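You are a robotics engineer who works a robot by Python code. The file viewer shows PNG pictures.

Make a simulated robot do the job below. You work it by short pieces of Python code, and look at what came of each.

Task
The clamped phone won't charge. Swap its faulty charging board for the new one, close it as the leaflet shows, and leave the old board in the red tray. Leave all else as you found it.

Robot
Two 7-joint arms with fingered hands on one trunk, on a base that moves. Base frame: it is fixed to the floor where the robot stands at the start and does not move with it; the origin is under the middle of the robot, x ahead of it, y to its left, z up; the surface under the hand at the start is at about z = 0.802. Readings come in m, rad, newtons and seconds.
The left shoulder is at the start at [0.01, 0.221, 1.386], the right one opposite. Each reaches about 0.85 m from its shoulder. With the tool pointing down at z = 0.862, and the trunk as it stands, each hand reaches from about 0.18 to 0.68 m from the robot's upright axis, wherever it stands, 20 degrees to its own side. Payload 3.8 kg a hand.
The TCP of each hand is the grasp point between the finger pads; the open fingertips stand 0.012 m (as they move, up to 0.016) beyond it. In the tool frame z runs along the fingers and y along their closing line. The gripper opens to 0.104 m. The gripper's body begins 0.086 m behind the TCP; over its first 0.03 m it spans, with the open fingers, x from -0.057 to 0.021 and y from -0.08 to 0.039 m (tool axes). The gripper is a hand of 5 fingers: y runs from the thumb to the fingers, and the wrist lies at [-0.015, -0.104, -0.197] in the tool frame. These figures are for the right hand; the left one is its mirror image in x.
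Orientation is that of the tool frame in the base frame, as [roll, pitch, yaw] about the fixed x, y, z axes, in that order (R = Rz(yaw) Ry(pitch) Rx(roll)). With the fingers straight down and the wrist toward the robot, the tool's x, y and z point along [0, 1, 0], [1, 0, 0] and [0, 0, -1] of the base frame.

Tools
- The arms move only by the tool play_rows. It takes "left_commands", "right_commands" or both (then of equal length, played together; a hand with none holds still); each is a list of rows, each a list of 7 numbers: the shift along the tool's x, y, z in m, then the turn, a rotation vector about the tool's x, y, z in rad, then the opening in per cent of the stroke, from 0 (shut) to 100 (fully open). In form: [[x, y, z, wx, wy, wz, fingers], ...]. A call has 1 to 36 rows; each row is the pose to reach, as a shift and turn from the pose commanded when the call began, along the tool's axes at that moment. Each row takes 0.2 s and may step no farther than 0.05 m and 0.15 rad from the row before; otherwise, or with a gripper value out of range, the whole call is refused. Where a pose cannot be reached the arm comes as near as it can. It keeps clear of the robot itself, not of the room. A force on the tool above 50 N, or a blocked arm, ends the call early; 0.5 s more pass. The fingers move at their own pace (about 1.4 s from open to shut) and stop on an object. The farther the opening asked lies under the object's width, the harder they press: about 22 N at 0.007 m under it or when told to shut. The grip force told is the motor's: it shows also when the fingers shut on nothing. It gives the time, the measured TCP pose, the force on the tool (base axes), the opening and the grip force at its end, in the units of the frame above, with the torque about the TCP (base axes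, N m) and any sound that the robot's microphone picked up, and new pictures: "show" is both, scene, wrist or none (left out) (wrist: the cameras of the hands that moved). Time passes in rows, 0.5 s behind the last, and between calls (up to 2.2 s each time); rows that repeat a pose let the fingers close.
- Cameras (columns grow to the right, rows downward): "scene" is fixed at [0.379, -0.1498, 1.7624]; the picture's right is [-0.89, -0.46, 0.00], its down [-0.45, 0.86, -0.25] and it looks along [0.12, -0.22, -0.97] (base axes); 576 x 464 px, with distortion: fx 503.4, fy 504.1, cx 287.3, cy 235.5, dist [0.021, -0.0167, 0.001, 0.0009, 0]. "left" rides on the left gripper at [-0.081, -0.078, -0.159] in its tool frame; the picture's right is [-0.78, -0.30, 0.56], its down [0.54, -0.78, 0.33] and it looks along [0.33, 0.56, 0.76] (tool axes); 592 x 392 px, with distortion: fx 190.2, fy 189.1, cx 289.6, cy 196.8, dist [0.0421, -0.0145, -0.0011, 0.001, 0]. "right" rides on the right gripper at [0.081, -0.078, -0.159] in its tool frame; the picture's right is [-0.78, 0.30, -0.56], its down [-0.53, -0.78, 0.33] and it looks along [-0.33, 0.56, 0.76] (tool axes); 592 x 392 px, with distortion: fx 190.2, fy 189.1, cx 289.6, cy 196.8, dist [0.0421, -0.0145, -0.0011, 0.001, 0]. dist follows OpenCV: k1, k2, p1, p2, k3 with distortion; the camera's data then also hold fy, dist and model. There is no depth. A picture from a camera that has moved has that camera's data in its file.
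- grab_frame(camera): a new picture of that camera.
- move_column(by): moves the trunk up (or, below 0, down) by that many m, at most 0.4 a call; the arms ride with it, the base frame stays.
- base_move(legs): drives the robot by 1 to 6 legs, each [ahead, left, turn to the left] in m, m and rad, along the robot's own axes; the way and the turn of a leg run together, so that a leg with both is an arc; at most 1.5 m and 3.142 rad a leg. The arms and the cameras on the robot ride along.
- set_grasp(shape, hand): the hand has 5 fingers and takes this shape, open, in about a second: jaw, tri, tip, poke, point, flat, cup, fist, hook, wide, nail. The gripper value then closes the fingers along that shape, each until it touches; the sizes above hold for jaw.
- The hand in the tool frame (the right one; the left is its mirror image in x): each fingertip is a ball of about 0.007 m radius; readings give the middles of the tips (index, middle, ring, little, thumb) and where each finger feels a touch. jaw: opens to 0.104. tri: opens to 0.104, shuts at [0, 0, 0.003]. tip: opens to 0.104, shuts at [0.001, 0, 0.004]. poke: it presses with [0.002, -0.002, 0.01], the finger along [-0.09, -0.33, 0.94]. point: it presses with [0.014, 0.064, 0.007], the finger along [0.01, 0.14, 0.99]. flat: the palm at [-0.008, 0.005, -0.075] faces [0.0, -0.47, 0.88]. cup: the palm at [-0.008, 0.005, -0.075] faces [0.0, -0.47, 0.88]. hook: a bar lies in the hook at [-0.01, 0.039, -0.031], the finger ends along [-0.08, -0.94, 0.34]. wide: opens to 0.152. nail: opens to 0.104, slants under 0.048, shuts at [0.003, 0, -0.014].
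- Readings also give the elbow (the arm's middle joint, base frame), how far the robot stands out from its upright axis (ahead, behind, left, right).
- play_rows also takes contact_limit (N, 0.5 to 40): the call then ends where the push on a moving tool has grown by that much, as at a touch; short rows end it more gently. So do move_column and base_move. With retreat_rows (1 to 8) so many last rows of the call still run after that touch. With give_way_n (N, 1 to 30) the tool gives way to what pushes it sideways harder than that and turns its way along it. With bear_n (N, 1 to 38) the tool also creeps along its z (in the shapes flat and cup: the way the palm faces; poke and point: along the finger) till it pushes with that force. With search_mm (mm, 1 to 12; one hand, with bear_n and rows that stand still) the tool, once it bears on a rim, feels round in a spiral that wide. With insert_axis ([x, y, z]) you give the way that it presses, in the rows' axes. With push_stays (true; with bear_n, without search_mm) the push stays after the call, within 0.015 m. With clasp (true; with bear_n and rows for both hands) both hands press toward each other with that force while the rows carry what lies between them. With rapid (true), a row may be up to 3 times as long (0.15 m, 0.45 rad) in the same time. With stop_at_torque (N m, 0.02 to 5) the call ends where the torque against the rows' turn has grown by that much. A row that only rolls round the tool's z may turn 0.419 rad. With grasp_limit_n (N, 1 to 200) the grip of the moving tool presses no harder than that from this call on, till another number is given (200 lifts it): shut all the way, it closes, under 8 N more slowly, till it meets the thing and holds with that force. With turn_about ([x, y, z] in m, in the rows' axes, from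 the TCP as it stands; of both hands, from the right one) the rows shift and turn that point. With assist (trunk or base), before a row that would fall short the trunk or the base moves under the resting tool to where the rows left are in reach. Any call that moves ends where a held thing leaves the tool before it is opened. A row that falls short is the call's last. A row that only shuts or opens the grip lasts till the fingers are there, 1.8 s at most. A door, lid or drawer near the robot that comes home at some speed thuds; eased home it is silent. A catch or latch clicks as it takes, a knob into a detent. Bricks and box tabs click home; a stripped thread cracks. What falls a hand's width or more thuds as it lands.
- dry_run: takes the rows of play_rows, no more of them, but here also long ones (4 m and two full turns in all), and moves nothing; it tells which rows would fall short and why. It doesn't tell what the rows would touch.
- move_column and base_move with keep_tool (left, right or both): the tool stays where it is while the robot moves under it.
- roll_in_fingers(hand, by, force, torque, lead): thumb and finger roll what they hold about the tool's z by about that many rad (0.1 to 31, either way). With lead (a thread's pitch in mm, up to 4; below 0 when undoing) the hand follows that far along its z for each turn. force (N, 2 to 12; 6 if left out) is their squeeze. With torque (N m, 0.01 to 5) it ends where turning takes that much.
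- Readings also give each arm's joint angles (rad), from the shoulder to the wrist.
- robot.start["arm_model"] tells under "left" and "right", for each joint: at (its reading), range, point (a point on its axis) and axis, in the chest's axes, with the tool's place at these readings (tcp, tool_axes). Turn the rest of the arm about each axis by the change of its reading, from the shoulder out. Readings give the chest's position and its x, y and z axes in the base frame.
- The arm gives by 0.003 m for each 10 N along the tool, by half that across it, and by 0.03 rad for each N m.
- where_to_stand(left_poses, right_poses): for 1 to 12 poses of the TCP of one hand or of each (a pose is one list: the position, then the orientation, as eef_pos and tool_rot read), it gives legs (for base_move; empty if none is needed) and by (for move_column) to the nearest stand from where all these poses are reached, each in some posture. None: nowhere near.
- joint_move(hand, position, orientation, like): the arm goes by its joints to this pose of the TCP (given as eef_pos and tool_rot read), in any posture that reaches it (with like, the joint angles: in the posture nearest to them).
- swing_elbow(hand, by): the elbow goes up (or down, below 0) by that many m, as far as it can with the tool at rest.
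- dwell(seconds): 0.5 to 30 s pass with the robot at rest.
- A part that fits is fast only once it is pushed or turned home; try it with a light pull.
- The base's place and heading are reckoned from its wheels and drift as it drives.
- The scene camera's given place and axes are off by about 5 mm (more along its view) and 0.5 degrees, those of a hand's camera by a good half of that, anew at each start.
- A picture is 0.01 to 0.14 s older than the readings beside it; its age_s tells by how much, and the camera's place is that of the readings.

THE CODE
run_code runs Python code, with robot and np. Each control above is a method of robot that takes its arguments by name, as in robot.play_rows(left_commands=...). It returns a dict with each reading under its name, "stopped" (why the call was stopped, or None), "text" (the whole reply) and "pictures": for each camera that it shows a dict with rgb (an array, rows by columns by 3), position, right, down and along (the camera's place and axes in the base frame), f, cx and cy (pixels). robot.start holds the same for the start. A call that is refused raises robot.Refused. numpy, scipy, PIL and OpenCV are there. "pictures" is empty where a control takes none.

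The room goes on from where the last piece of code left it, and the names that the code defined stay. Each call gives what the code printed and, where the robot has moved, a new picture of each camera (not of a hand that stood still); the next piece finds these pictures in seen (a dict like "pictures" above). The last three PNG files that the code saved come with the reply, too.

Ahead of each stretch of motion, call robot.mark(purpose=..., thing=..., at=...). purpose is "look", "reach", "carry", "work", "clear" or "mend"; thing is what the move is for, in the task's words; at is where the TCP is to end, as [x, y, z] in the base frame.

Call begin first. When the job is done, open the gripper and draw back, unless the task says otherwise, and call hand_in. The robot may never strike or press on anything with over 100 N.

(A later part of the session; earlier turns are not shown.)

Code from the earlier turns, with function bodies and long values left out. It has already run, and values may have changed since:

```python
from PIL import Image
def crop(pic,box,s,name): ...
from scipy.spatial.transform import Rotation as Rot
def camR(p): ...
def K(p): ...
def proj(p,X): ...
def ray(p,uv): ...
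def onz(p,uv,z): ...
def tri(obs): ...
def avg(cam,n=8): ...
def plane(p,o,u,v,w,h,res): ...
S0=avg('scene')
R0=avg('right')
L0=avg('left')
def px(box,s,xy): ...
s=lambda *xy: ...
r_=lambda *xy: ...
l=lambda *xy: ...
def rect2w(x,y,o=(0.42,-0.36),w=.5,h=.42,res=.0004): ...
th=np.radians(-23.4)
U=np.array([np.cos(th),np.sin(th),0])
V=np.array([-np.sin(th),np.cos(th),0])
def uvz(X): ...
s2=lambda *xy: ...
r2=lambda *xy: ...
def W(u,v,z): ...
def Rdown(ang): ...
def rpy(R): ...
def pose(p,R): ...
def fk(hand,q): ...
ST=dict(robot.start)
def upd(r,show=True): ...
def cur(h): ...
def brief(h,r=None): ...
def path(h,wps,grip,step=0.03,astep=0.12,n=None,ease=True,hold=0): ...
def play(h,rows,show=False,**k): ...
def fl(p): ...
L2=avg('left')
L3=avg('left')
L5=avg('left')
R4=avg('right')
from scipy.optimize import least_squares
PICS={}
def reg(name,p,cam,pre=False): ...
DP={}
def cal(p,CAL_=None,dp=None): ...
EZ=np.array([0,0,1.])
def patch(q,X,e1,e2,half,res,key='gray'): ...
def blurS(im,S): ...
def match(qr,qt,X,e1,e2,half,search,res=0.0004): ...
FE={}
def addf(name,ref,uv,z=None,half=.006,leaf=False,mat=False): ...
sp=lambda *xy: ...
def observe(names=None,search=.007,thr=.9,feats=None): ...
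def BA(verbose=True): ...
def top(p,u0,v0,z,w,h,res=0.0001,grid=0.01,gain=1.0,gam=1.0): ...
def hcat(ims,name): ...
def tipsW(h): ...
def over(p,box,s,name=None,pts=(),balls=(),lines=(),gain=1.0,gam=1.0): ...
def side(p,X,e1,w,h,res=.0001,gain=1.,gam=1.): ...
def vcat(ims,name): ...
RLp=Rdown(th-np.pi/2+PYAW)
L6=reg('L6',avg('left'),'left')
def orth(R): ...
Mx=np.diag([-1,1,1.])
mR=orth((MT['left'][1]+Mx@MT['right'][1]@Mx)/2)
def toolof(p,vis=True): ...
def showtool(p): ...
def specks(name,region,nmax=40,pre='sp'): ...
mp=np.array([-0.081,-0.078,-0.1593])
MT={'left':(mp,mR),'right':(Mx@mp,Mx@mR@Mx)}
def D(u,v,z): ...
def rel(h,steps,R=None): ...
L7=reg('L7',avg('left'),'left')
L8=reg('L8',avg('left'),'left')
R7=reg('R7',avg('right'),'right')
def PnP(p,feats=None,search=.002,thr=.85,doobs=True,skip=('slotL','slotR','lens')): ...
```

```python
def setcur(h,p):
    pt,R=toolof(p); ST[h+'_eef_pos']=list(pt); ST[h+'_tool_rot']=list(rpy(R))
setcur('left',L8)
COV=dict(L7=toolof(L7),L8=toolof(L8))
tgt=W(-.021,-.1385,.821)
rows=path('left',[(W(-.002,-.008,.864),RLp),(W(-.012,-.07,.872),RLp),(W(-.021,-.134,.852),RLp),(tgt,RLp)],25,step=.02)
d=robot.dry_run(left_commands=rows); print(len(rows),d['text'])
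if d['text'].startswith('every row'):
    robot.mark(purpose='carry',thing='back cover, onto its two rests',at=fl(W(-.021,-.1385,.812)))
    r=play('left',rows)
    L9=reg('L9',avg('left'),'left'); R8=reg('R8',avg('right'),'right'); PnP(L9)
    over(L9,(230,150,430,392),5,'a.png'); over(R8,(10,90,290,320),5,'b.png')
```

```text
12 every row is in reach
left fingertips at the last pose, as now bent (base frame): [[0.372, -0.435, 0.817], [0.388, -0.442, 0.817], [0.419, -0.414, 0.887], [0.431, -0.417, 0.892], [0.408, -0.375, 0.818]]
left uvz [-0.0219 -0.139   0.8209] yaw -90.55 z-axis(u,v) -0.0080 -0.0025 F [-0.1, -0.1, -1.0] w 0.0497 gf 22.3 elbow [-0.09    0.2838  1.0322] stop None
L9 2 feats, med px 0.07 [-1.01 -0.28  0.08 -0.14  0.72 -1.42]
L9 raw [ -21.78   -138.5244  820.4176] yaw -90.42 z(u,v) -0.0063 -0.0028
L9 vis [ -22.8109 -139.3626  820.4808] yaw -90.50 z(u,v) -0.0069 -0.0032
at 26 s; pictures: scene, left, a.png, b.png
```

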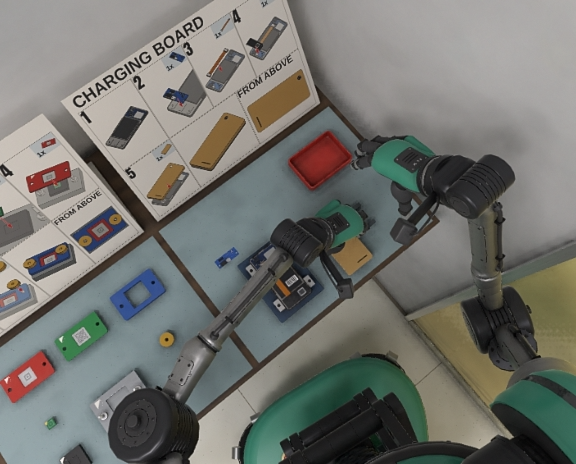

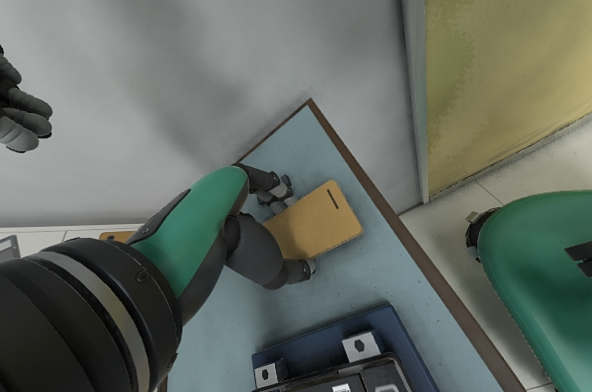

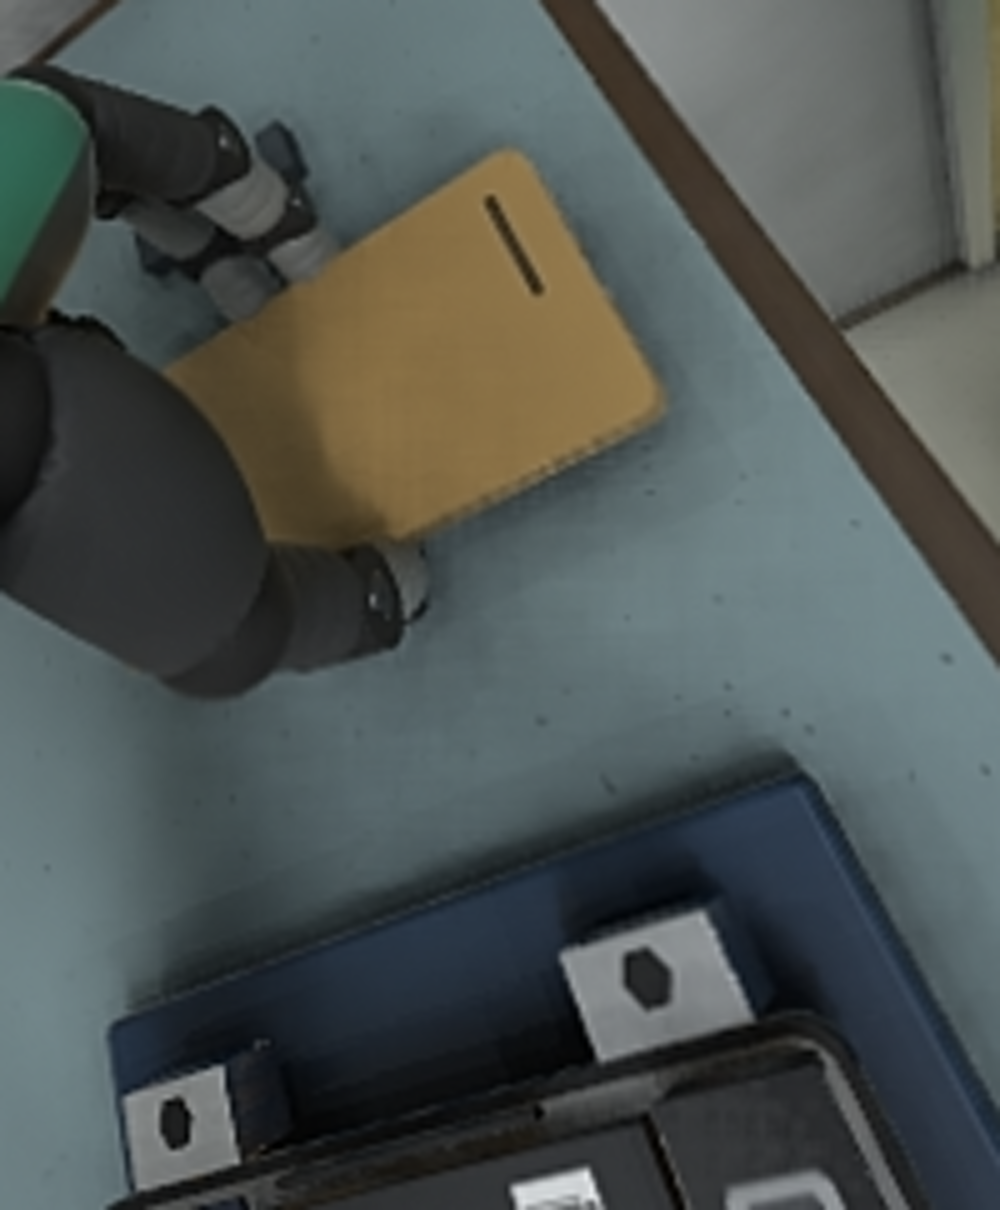

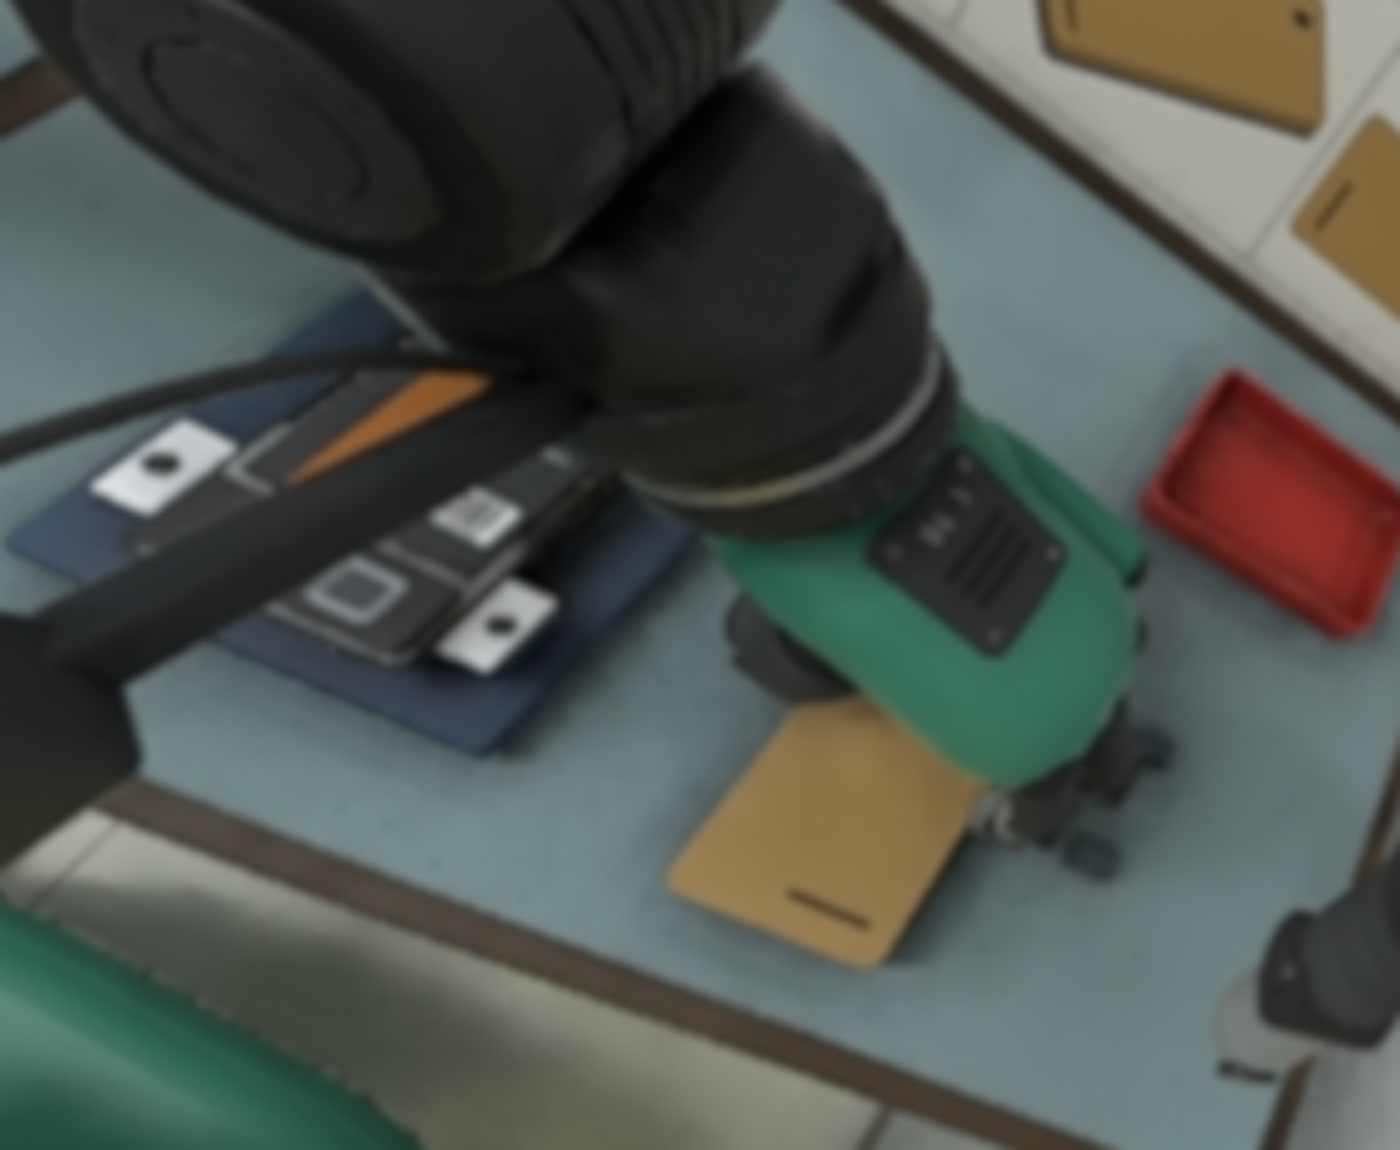

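```python
r=play('left',rel('left',[(0,0,-z,25) for z in (2.5,4.5,6,7,8,9,10,11,12)]),True,contact_limit=2.5)
L10=reg('L10',avg('left'),'left'); showtool(L10)
over(L10,(230,150,430,392),5,'a.png')
```

```text
clock: 28.0
left_eef_pos: [0.3942, -0.4081, 0.8148]
left_tool_rot: [3.139, 0.006, -0.417]
left_wrist_force: [-0.4, 0.1, 1.3]
left_moment: [-0.03, 0.01, 0.01]
left_grip_width: 0.0497
left_gripper_force: 21.9
left_shape: tri
left_fingertips: [[-0.0092, 0.0343, 0.0042], [0.0082, 0.0345, 0.0043], [0.0245, -0.0043, -0.0666], [0.0369, -0.0061, -0.0714], [-0.0013, -0.0343, 0.0027]]
left_touch: [[-0.0088, 0.0301, 0.0043], [0.0089, 0.0304, 0.0051], -, -, [0.0003, -0.0304, 0.003]]
left_joint angles: [1.237, 0.108, -1.438, 1.361, 1.262, -0.913, -0.251]
left_elbow: [0.499, 0.0095, 1.03]
right_eef_pos: [0.3721, -0.4688, 0.9984]
right_tool_rot: [3.139, -0.005, 1.174]
right_wrist_force: [-0.1, 0.4, 0.1]
right_moment: [-0.01, -0.02, 0.03]
right_grip_width: 0.1038
right_gripper_force: 0.0
right_shape: jaw
right_fingertips: [[0.0059, 0.0583, 0.0027], [-0.0109, 0.0587, 0.0047], [-0.0279, 0.0596, 0.0003], [-0.0424, 0.0565, -0.0192], [0.0002, -0.0587, 0.0016]]
right_joint angles: [0.543, 0.312, 0.086, 2.26, 0.475, -2.005, 0.068]
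right_elbow: [0.1041, -0.3782, 0.9187]
left joints allow a turn about the tool's z of: [1.047, -1.92]
trunk travel left (down, up): [-0.236, 0.22]
robot x, y, heading: [0.1138, -0.0153, -0.559]
stands out: [0.538, 0.377, 0.348, 0.375]
chest position: [0.1202, -0.0195, 1.1637]
chest axes: [[0.8388, -0.5292, -0.1278], [0.5336, 0.8458, 0.0], [0.1081, -0.0681, 0.9918]]
stopped in row 7 (left hand): the force on the tool changed by as much as was asked; the commanded pose now lies on the row's line, as far along as the tool got
left uvz [-0.0204 -0.1386  0.8148] yaw -90.49 z-axis(u,v) -0.0060 -0.0025 F [-0.4, 0.1, 1.3] w 0.0497 gf 21.9 elbow [-0.0901  0.2863  1.03  ] stop stopped in row 7 (left hand): the force on the tool changed by as much as was asked; the commanded pose now lies on the row's line, as far along as the tool got
L10 raw [ -19.91   -138.4423  814.7227] yaw -90.45 z(u,v) -0.0037 -0.0041
L10 vis [ -19.91   -138.4423  814.7227] yaw -90.45 z(u,v) -0.0037 -0.0041
at 28 s; pictures: scene, left, a.png
```

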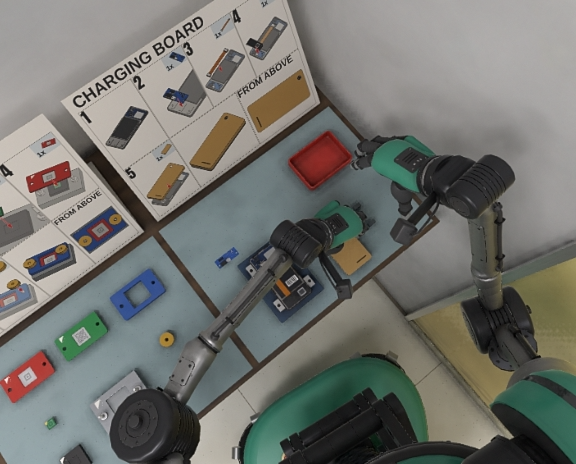

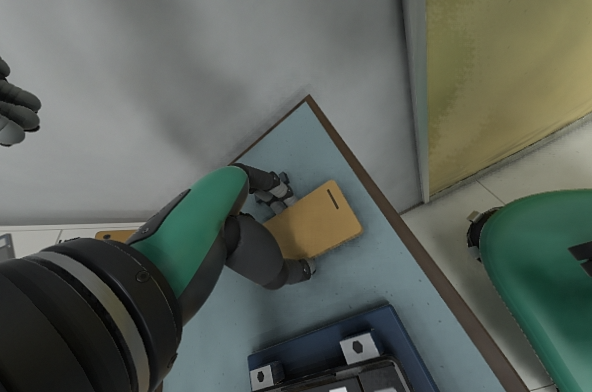

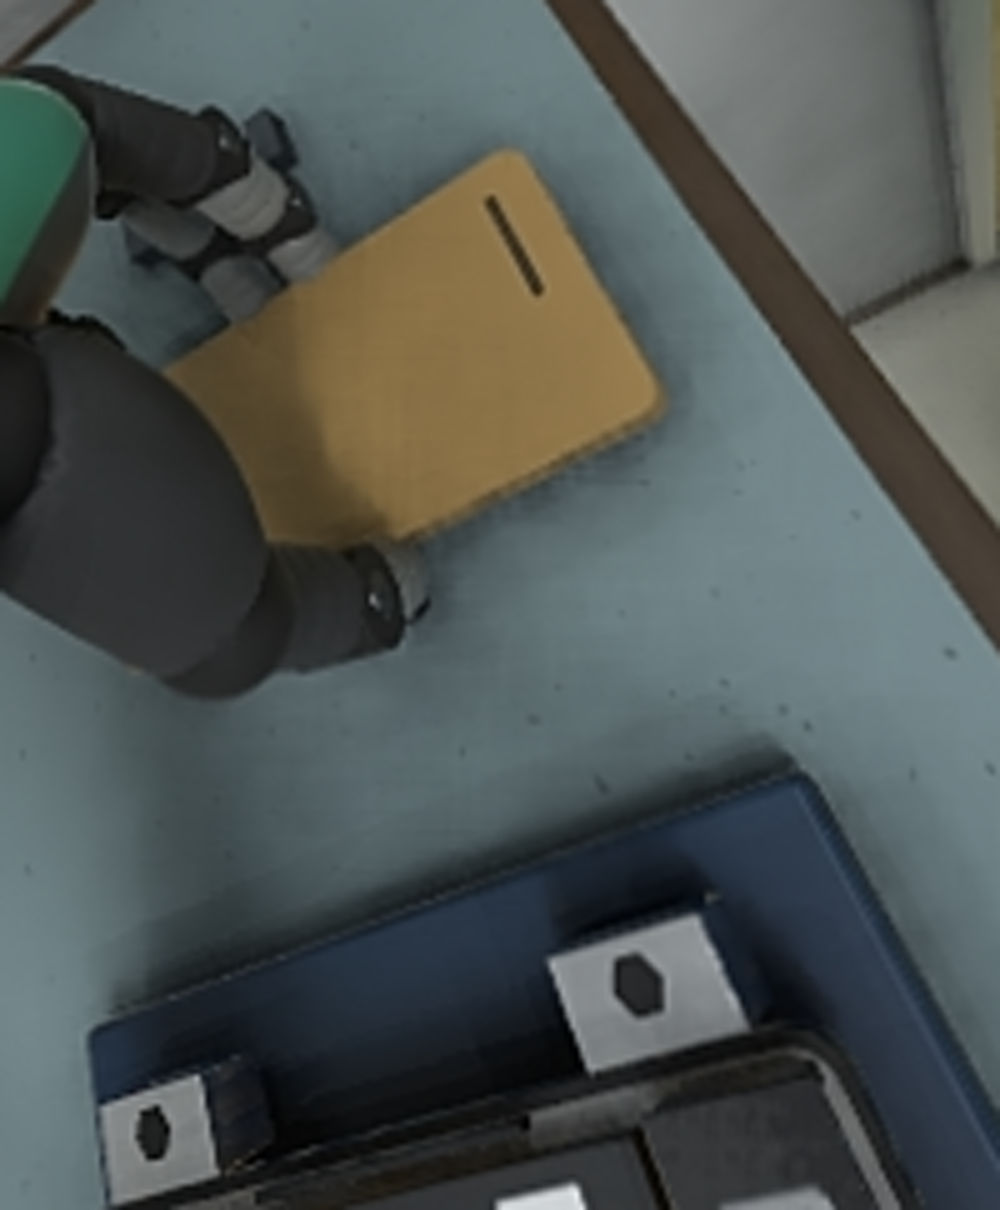

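```python
COV['L10']=toolof(L10)
tgt=W(0.02,-.075,.856)
robot.mark(purpose='clear',thing='back cover, left on its rests',at=fl(tgt))
r=play('left',rel('left',[(0,0,0,70)]))
setcur('left',L10)
r=play('left',path('left',[(W(-.02,-.138,.845),RLp),(tgt,RLp)],70,step=.02))
L11=reg('L11',avg('left',16),'left'); R9=reg('R9',avg('right'),'right'); PnP(L11)
top(L11,-.002,-.004,.833,.09,.14,.00011,gam=.7).save('a.png')
top(L11,-.045,-.004,.833,.08,.05,.00006,gam=.55,grid=None).save('b.png')
over(L11,(200,180,430,392),6,'c.png',gam=.7)
```

```text
left uvz [-0.0205 -0.1387  0.8146] yaw -90.49 z-axis(u,v) -0.0060 -0.0025 F [-0.8, -0.5, 0.7] w 0.0756 gf 0.0 elbow [-0.0918  0.2828  1.0309] stop None
left uvz [ 0.0188 -0.0742  0.8563] yaw -90.44 z-axis(u,v) -0.0010 0.0016 F [0.3, 0.5, 0.7] w 0.0721 gf 0.1 elbow [-0.0839  0.3367  1.0466] stop None
L11 11 feats, med px 0.11 [-1.8  -0.29  0.06 -1.31  1.92  1.36]
L11 raw [ 20.518  -74.5745 856.7836] yaw -90.49 z(u,v) 0.0003 0.0030
L11 vis [ 18.8858 -75.7567 856.8947] yaw -90.41 z(u,v) -0.0010 0.0011
at 32 s; pictures: scene, left, a.png, b.png, c.png
```

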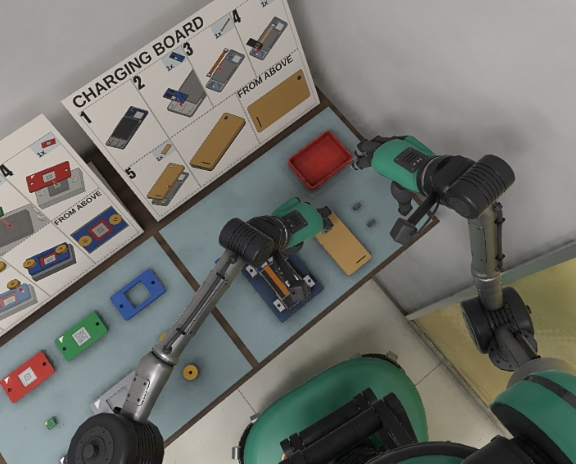

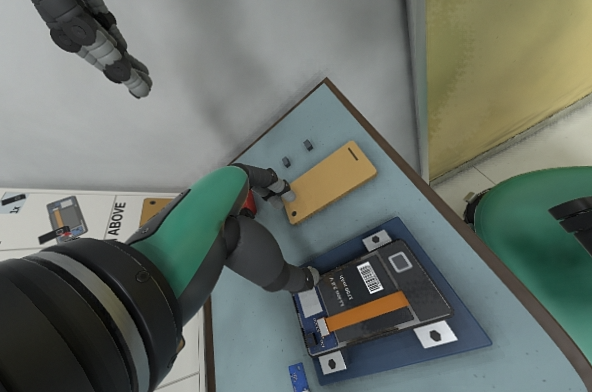

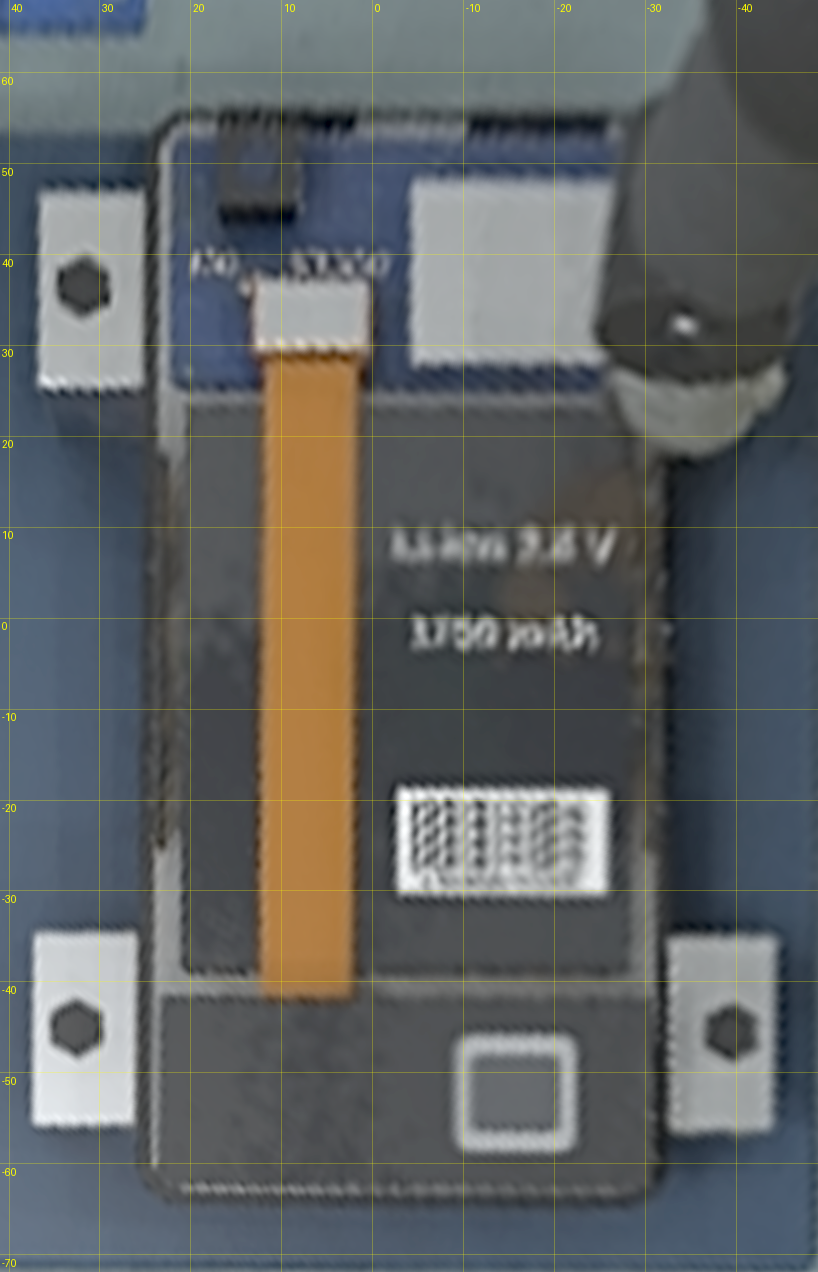

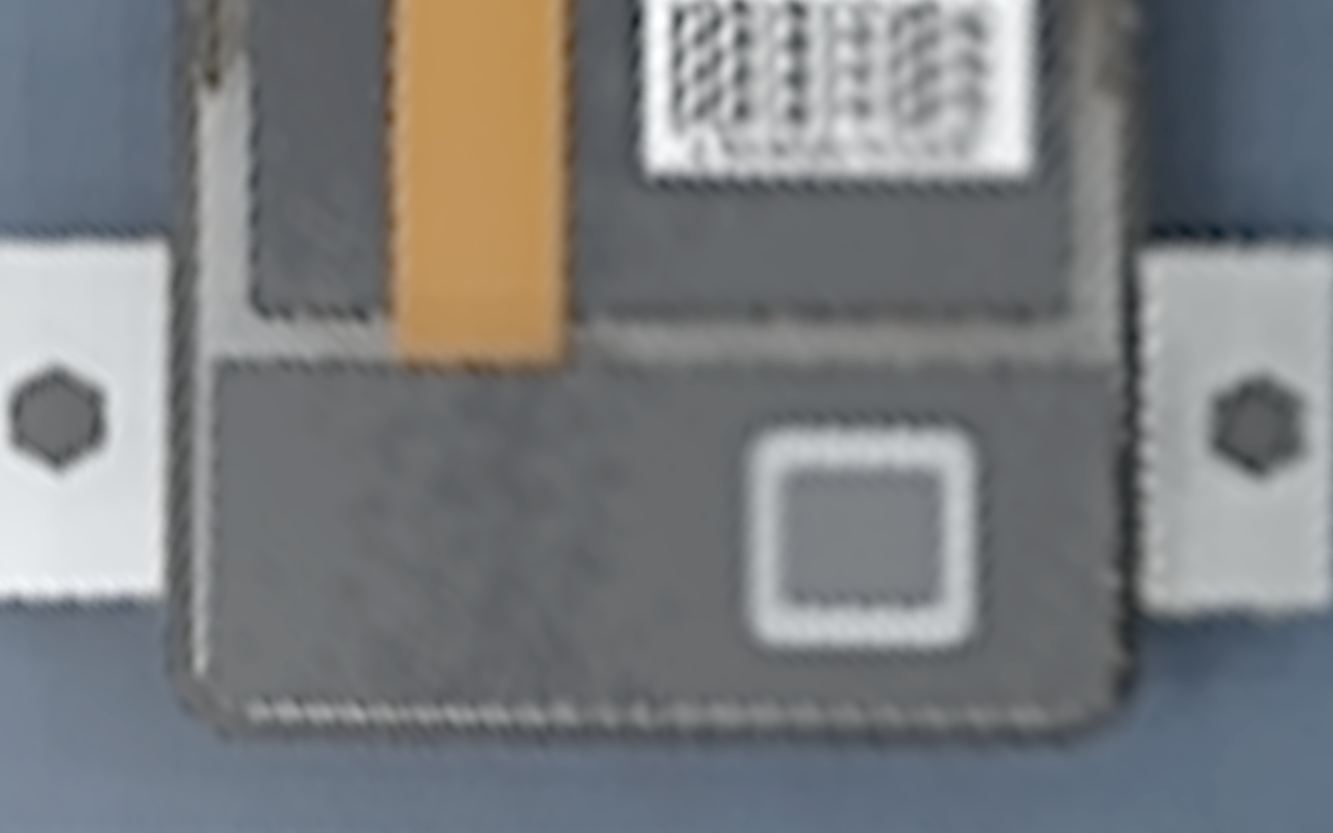

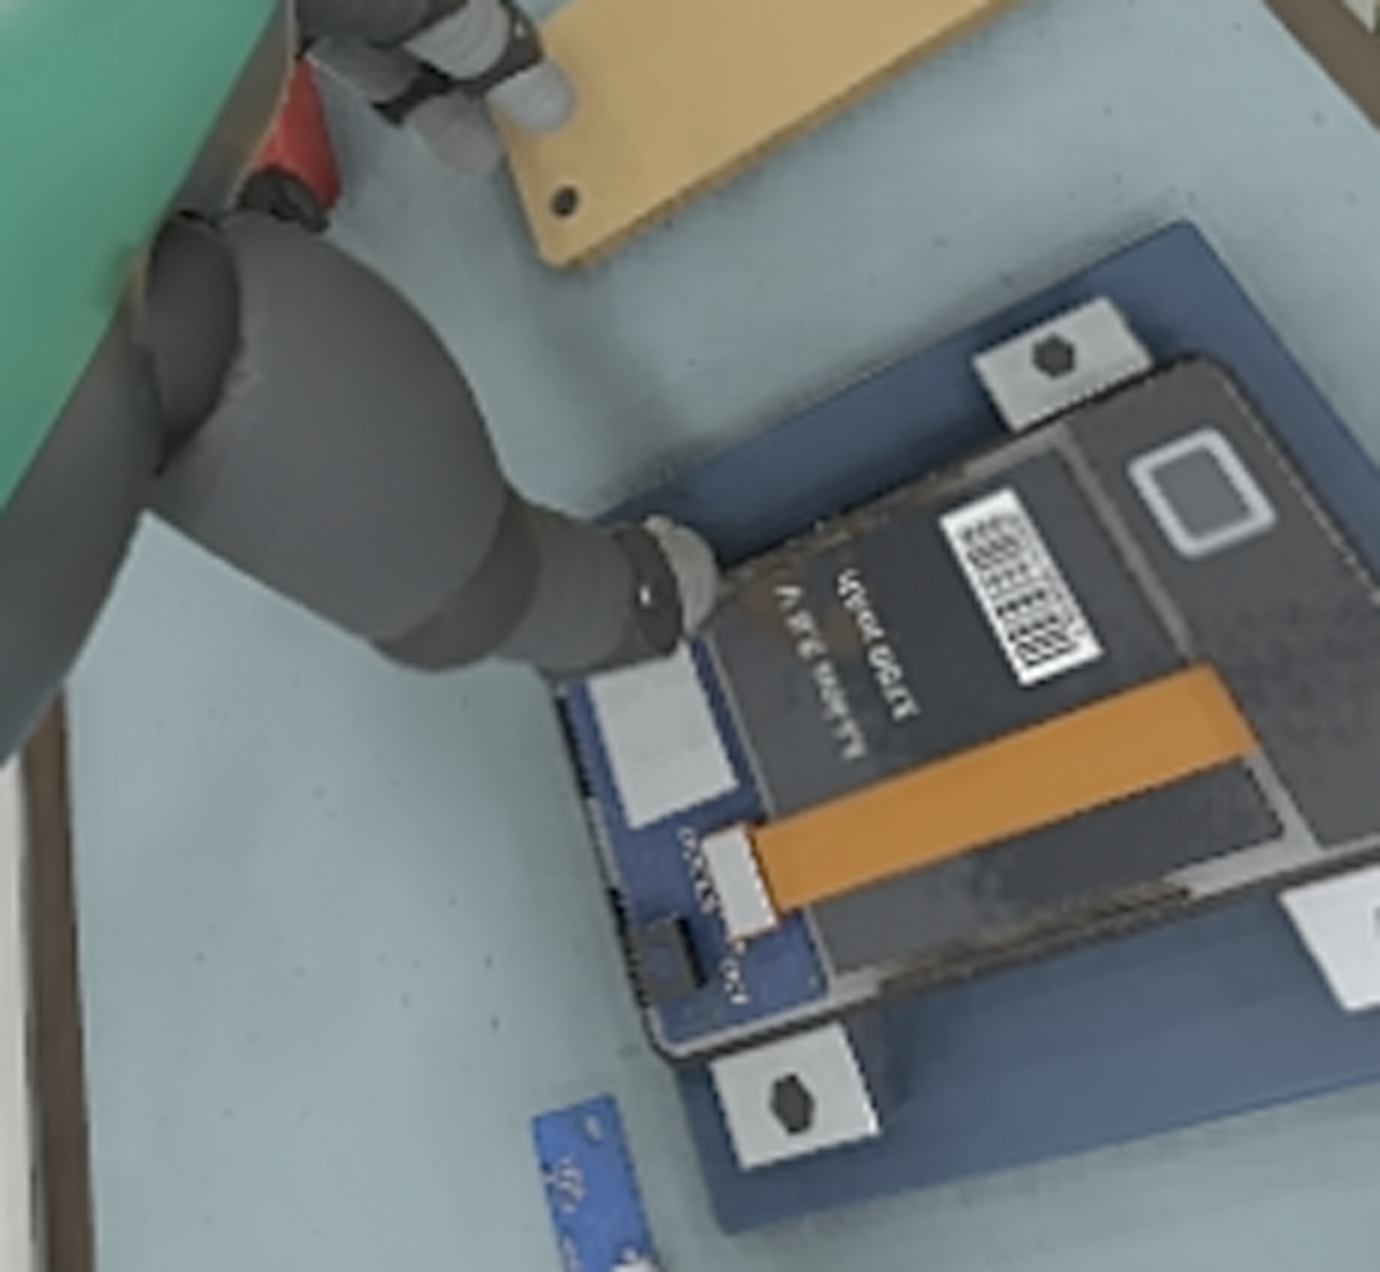

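```python
def leaf(p,v0,s0,w,h,res=.0002,gam=1):
    e2=np.sin(np.radians(30))*U+np.cos(np.radians(30))*EZ
    Xs=np.array([f['X'] for k,f in FE.items() if k.startswith('lf') and len(f['obs'])>=4]); m=np.median(Xs,0)
    A=np.c_[(Xs-m)@V,(Xs-m)@e2,np.ones(len(Xs))]; n=np.cross(V,e2); co=least_squares(lambda c:A@c-(Xs-m)@n,np.zeros(3),loss='cauchy',f_scale=.001).x
    a=V+co[0]*n; b=e2+co[1]*n; o=m+co[2]*n; o=o+a*(v0-uvz(o)[0,1]); o=o+b*((s0-o[2])/b[2])
    im=plane(cal(p),o,-a,-b,w,h,res); return Image.fromarray((255*(im/255.)**gam).astype(np.uint8))
S1=reg('S1',avg('scene',16),'scene')
vcat([leaf(p,-.115,.985,.36,.12,.00024) for p in (S0,L3,R0)],'a.png')
hcat([leaf(p,-.255,.985,.11,.11,.0002) for p in (L5,L6,L11)],'b.png')
hcat([leaf(p,.05,.92,.14,.26,.0003) for p in (L0,L2,S0)],'c.png')
```

```text
at 32 s; pictures: a.png, b.png, c.png
```

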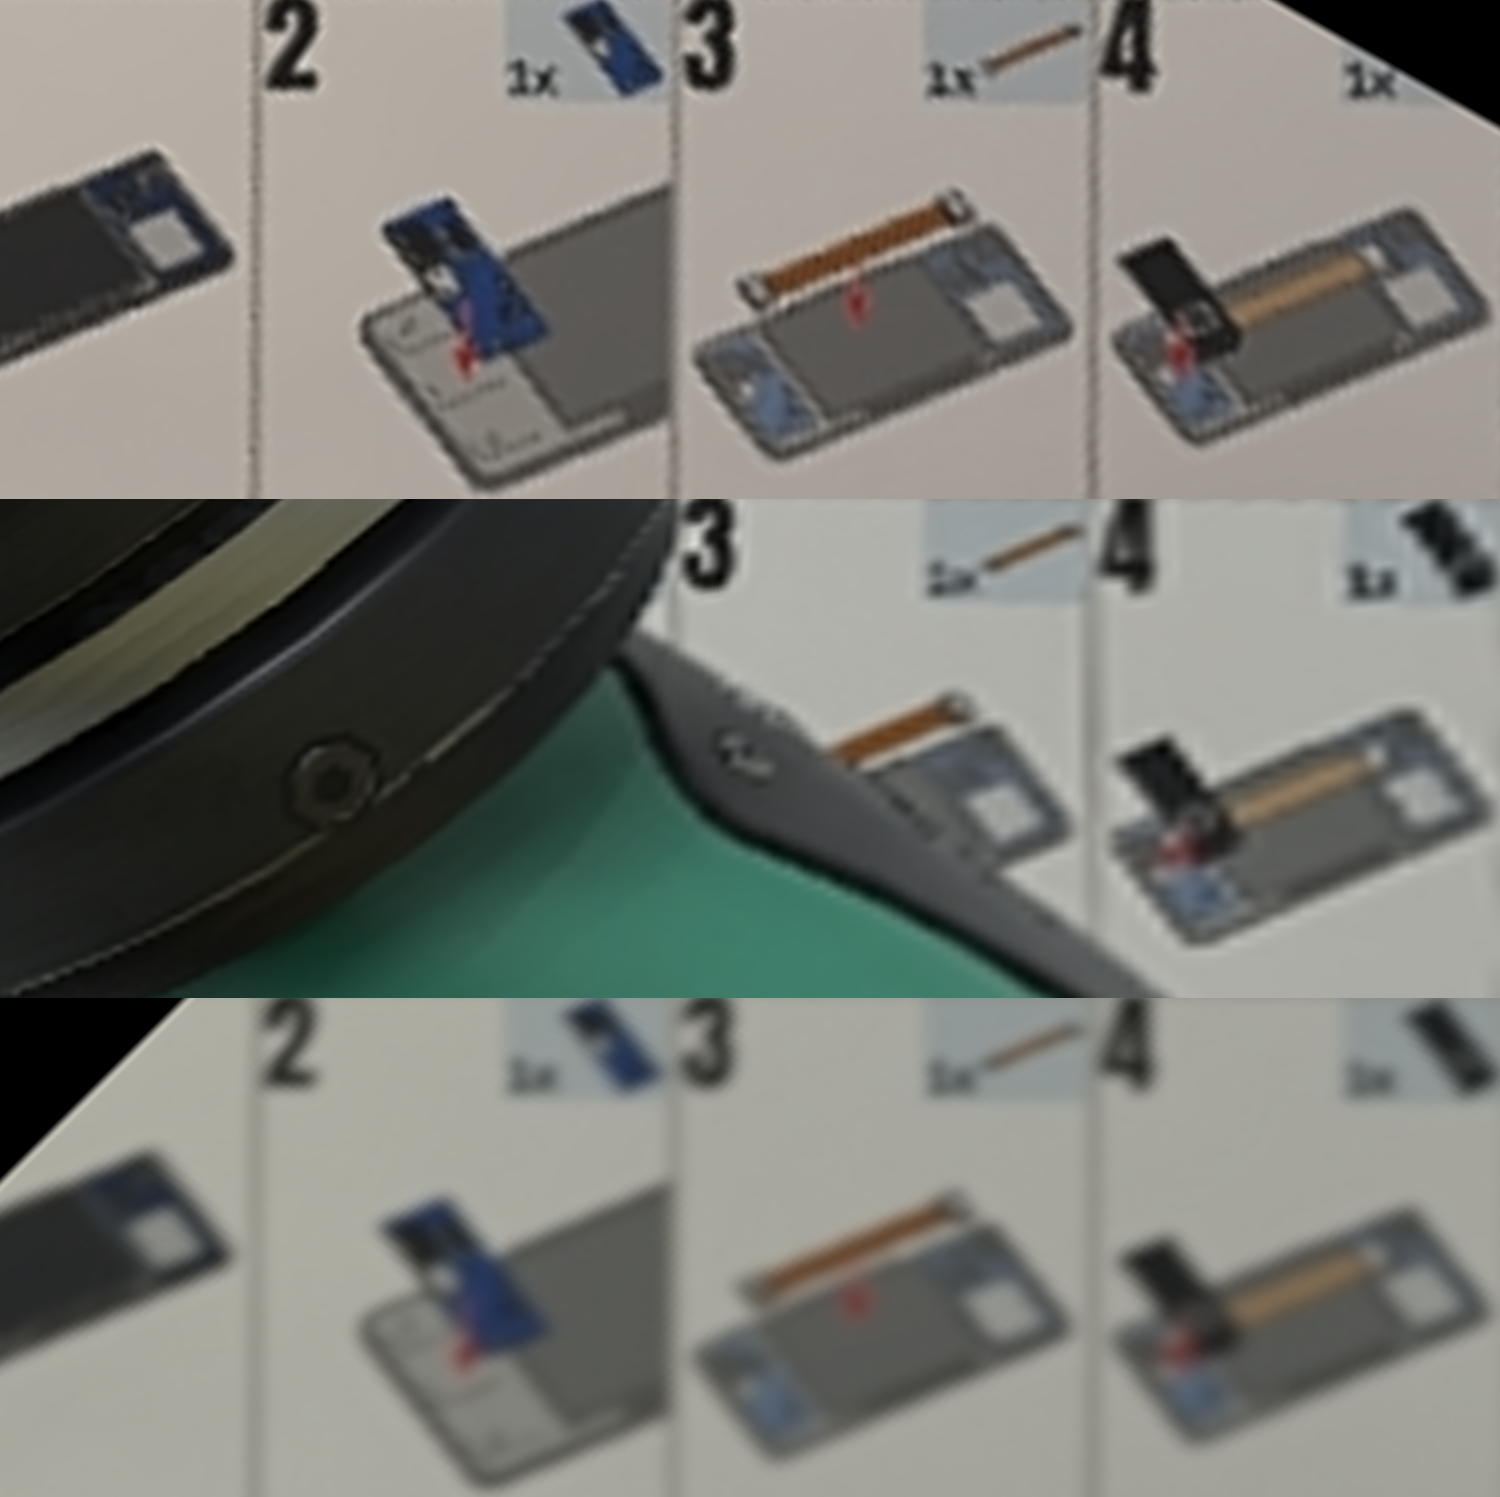

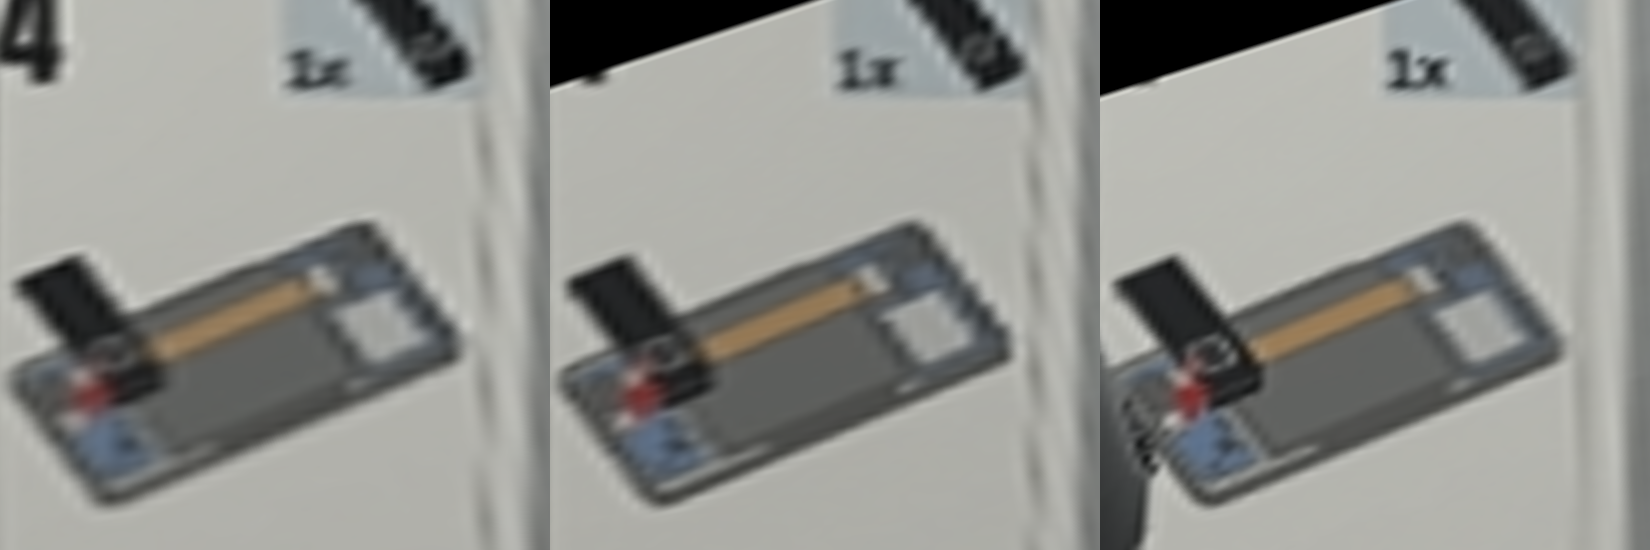

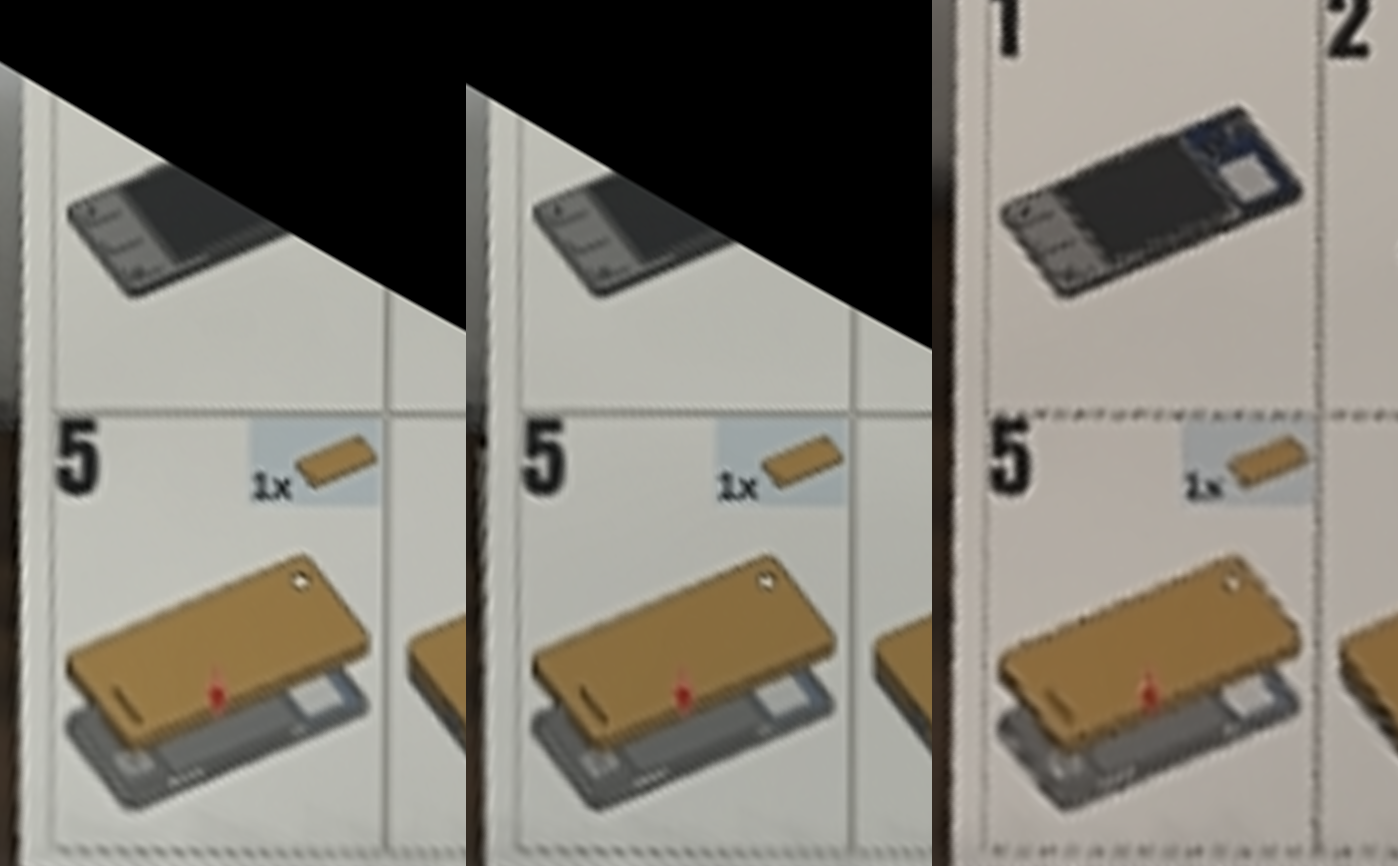

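```python
def fakecam(h,p,R):
    q=dict(PICS['L11' if h=='left' else 'R9']); q['name']=None; q['position']=p+R@MT[h][0]; q['right'],q['down'],q['along']=MT[h][1]@R.T; return q
def Rt(yaw,tu=0,tv=0):
    """tool y at 'yaw' deg from +u; fingers lean toward +u by tu, toward +v by tv (deg)"""
    return Rot.from_rotvec(np.radians(-tu)*V+np.radians(tv)*U).as_matrix()@Rdown(th+np.radians(yaw))
bay=np.array([W(u,v,.832) for u in(-.066,-.036) for v in(-.034,.028)]); bc=W(-.052,-.004,.832)
best=[]
for yaw in range(-90,-20,10):
  for tu in (0,10,20,30):
    for tv in (0,-10,-20):
      R=Rt(yaw,tu,tv)
      for u in np.arange(0,.16,.02):
        for v in np.arange(.06,.2,.02):
          p=W(u,v,.845); q=fakecam('left',p,R); cp=uvz(q['position'])[0]
          if np.linalg.norm(cp[:2]-np.array([-.13,.077]))<.09 or cp[1]<.10: continue
          hand=uvz(p+np.array([[x,y,z] for x in(-.024,.058) for y in(-.02,.045) for z in(0,-.1)])@R.T)
          if np.any((hand[:,0]<.03)&(hand[:,1]<.06)): continue
          uv=proj(q,bay)
          if uv[:,0].max()>570 or uv[:,1].min()<20 or uv[:,1].max()>372 or uv[:,0].min()<330: continue
          J=np.c_[proj(q,bc+.001*U)[0]-proj(q,bc)[0],proj(q,bc+.001*EZ)[0]-proj(q,bc)[0]]
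          best.append((np.sqrt(abs(np.linalg.det(J))),yaw,tu,tv,round(u,2),round(v,2),np.round(cp,3),np.round(uv.mean(0))))
best.sort(key=lambda b:-b[0])
for b in best[:12]: print(b)
print([b for b in best if b[2]==0 and b[3]==0][:4])
print([b for b in best if b[2]<=10 and b[3]>=-10][:4])
```

```text
(np.float64(2.119781215437645), -60, 30, -20, np.float64(0.1), np.float64(0.08), array([-0.07 ,  0.148,  0.912]), array([497.,  74.]))
(np.float64(1.9693690464795344), -70, 30, -20, np.float64(0.1), np.float64(0.06), array([-0.063,  0.146,  0.909]), array([460.,  70.]))
(np.float64(1.9208262880504443), -60, 20, -20, np.float64(0.1), np.float64(0.06), array([-0.054,  0.132,  0.94 ]), array([511., 128.]))
(np.float64(1.8670183492014876), -60, 20, -10, np.float64(0.1), np.float64(0.08), array([-0.056,  0.13 ,  0.951]), array([503.,  92.]))
(np.float64(1.8135649791285304), -50, 30, -20, np.float64(0.08), np.float64(0.12), array([-0.095,  0.169,  0.916]), array([495.,  86.]))
(np.float64(1.8129402927611056), -70, 20, -20, np.float64(0.12), np.float64(0.08), array([-0.027,  0.17 ,  0.936]), array([501.,  63.]))
(np.float64(1.8038299511213276), -60, 20, -20, np.float64(0.1), np.float64(0.08), array([-0.054,  0.152,  0.94 ]), array([503., 108.]))
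(np.float64(1.7944807452802163), -60, 20, -10, np.float64(0.1), np.float64(0.1), array([-0.056,  0.15 ,  0.951]), array([496.,  71.]))
(np.float64(1.7413197232908066), -50, 30, -20, np.float64(0.08), np.float64(0.14), array([-0.095,  0.189,  0.916]), array([498.,  70.]))
(np.float64(1.7098763374905996), -70, 20, -10, np.float64(0.1), np.float64(0.06), array([-0.049,  0.129,  0.95 ]), array([471.,  90.]))
(np.float64(1.6969706628906882), -60, 20, -20, np.float64(0.1), np.float64(0.1), array([-0.054,  0.172,  0.94 ]), array([497.,  92.]))
(np.float64(1.692941105635993), -80, 30, -20, np.float64(0.1), np.float64(0.06), array([-0.053,  0.163,  0.908]), array([420.,  59.]))
[(np.float64(1.4607280266019966), -50, 0, 0, np.float64(0.1), np.float64(0.16), array([-0.012,  0.168,  1.004]), array([527.,  63.])), (np.float64(1.45300911368712), -50, 0, 0, np.float64(0.1), np.float64(0.14), array([-0.012,  0.148,  1.004]), array([527.,  85.])), (np.float64(1.4298512693775087), -50, 0, 0, np.float64(0.1), np.float64(0.12), array([-0.012,  0.128,  1.004]), array([527., 109.])), (np.float64(1.4099471817029832), -40, 0, 0, np.float64(0.06), np.float64(0.18), array([-0.052,  0.168,  1.004]), array([507.,  68.]))]
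[(np.float64(1.5732984449220393), -50, 10, -10, np.float64(0.1), np.float64(0.16), array([-0.038,  0.193,  0.979]), array([531.,  67.])), (np.float64(1.5652747457431868), -60, 10, -10, np.float64(0.1), np.float64(0.06), array([-0.035,  0.113,  0.976]), array([507., 145.])), (np.float64(1.5570060904445038), -60, 10, 0, np.float64(0.1), np.float64(0.1), array([-0.035,  0.127,  0.983]), array([496.,  81.])), (np.float64(1.5489225335375203), -60, 10, 0, np.float64(0.1), np.float64(0.08), array([-0.035,  0.107,  0.983]), array([502., 106.]))]
at 32 s; pictures: none, as the robot has not moved
```

```python
setcur('left',L11)
OBS=(W(.10,.09,.85),Rt(-60,20,-10))
rows=path('left',[(W(.045,-.01,.875),Rt(-80,6,-3)),OBS],(100,20),step=.025)
d=robot.dry_run(left_commands=rows); print(len(rows),d['text'])
if d['text'].startswith('every row'):
    robot.mark(purpose='clear',thing='left hand out of the way of the speaker, ready for the flex cable',at=fl(OBS[0]))
    r=upd(robot.set_grasp(shape='nail',hand='left'),False); print(ST['left_fingertips'])
    r=play('left',rows); print(ST['left_fingertips'])
    L12=reg('L12',avg('left',16),'left'); R10=reg('R10',avg('right',16),'right'); S2=reg('S2',avg('scene',16),'scene'); PnP(L12)
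    over(L12,(380,0,592,200),6,'a.png',gam=.6)
    over(L12,(240,160,340,270),9,'b.png',balls=tipsW('left')[[0,4]],gam=.8)
```

```text
10 every row is in reach
left fingertips at the last pose, as now bent (base frame): [[0.592, -0.288, 0.858], [0.609, -0.286, 0.862], [0.606, -0.219, 0.904], [0.616, -0.214, 0.912], [0.593, -0.203, 0.833]]
[[-0.0013, 0.0579, 0.0019], [0.0089, -0.0028, -0.0454], [0.0247, -0.0066, -0.0551], [0.0371, -0.0076, -0.0615], [0.0004, -0.0589, 0.0018]]
left uvz [0.1007 0.0901 0.849 ] yaw -62.09 z-axis(u,v) 0.3436 -0.1699 F [0.6, 0.0, 0.4] w 0.0269 gf 0.4 elbow [-0.1635  0.5044  1.0319] stop None
[[-0.0029, 0.0196, -0.0143], [0.0088, -0.0039, -0.0471], [0.0254, -0.008, -0.0554], [0.036, -0.0076, -0.0619], [-0.0028, -0.0204, -0.0156]]
L12 24 feats, med px 0.17 [ 0.15  0.6   0.54 -1.73 -0.2  -0.72]
L12 raw [ 99.6653  90.1725 848.4444] yaw -62.07 z(u,v) 0.3436 -0.1695
L12 vis [ 99.6225  90.5085 849.1994] yaw -62.12 z(u,v) 0.3443 -0.1712
at 35 s; pictures: scene, left, a.png, b.png
```

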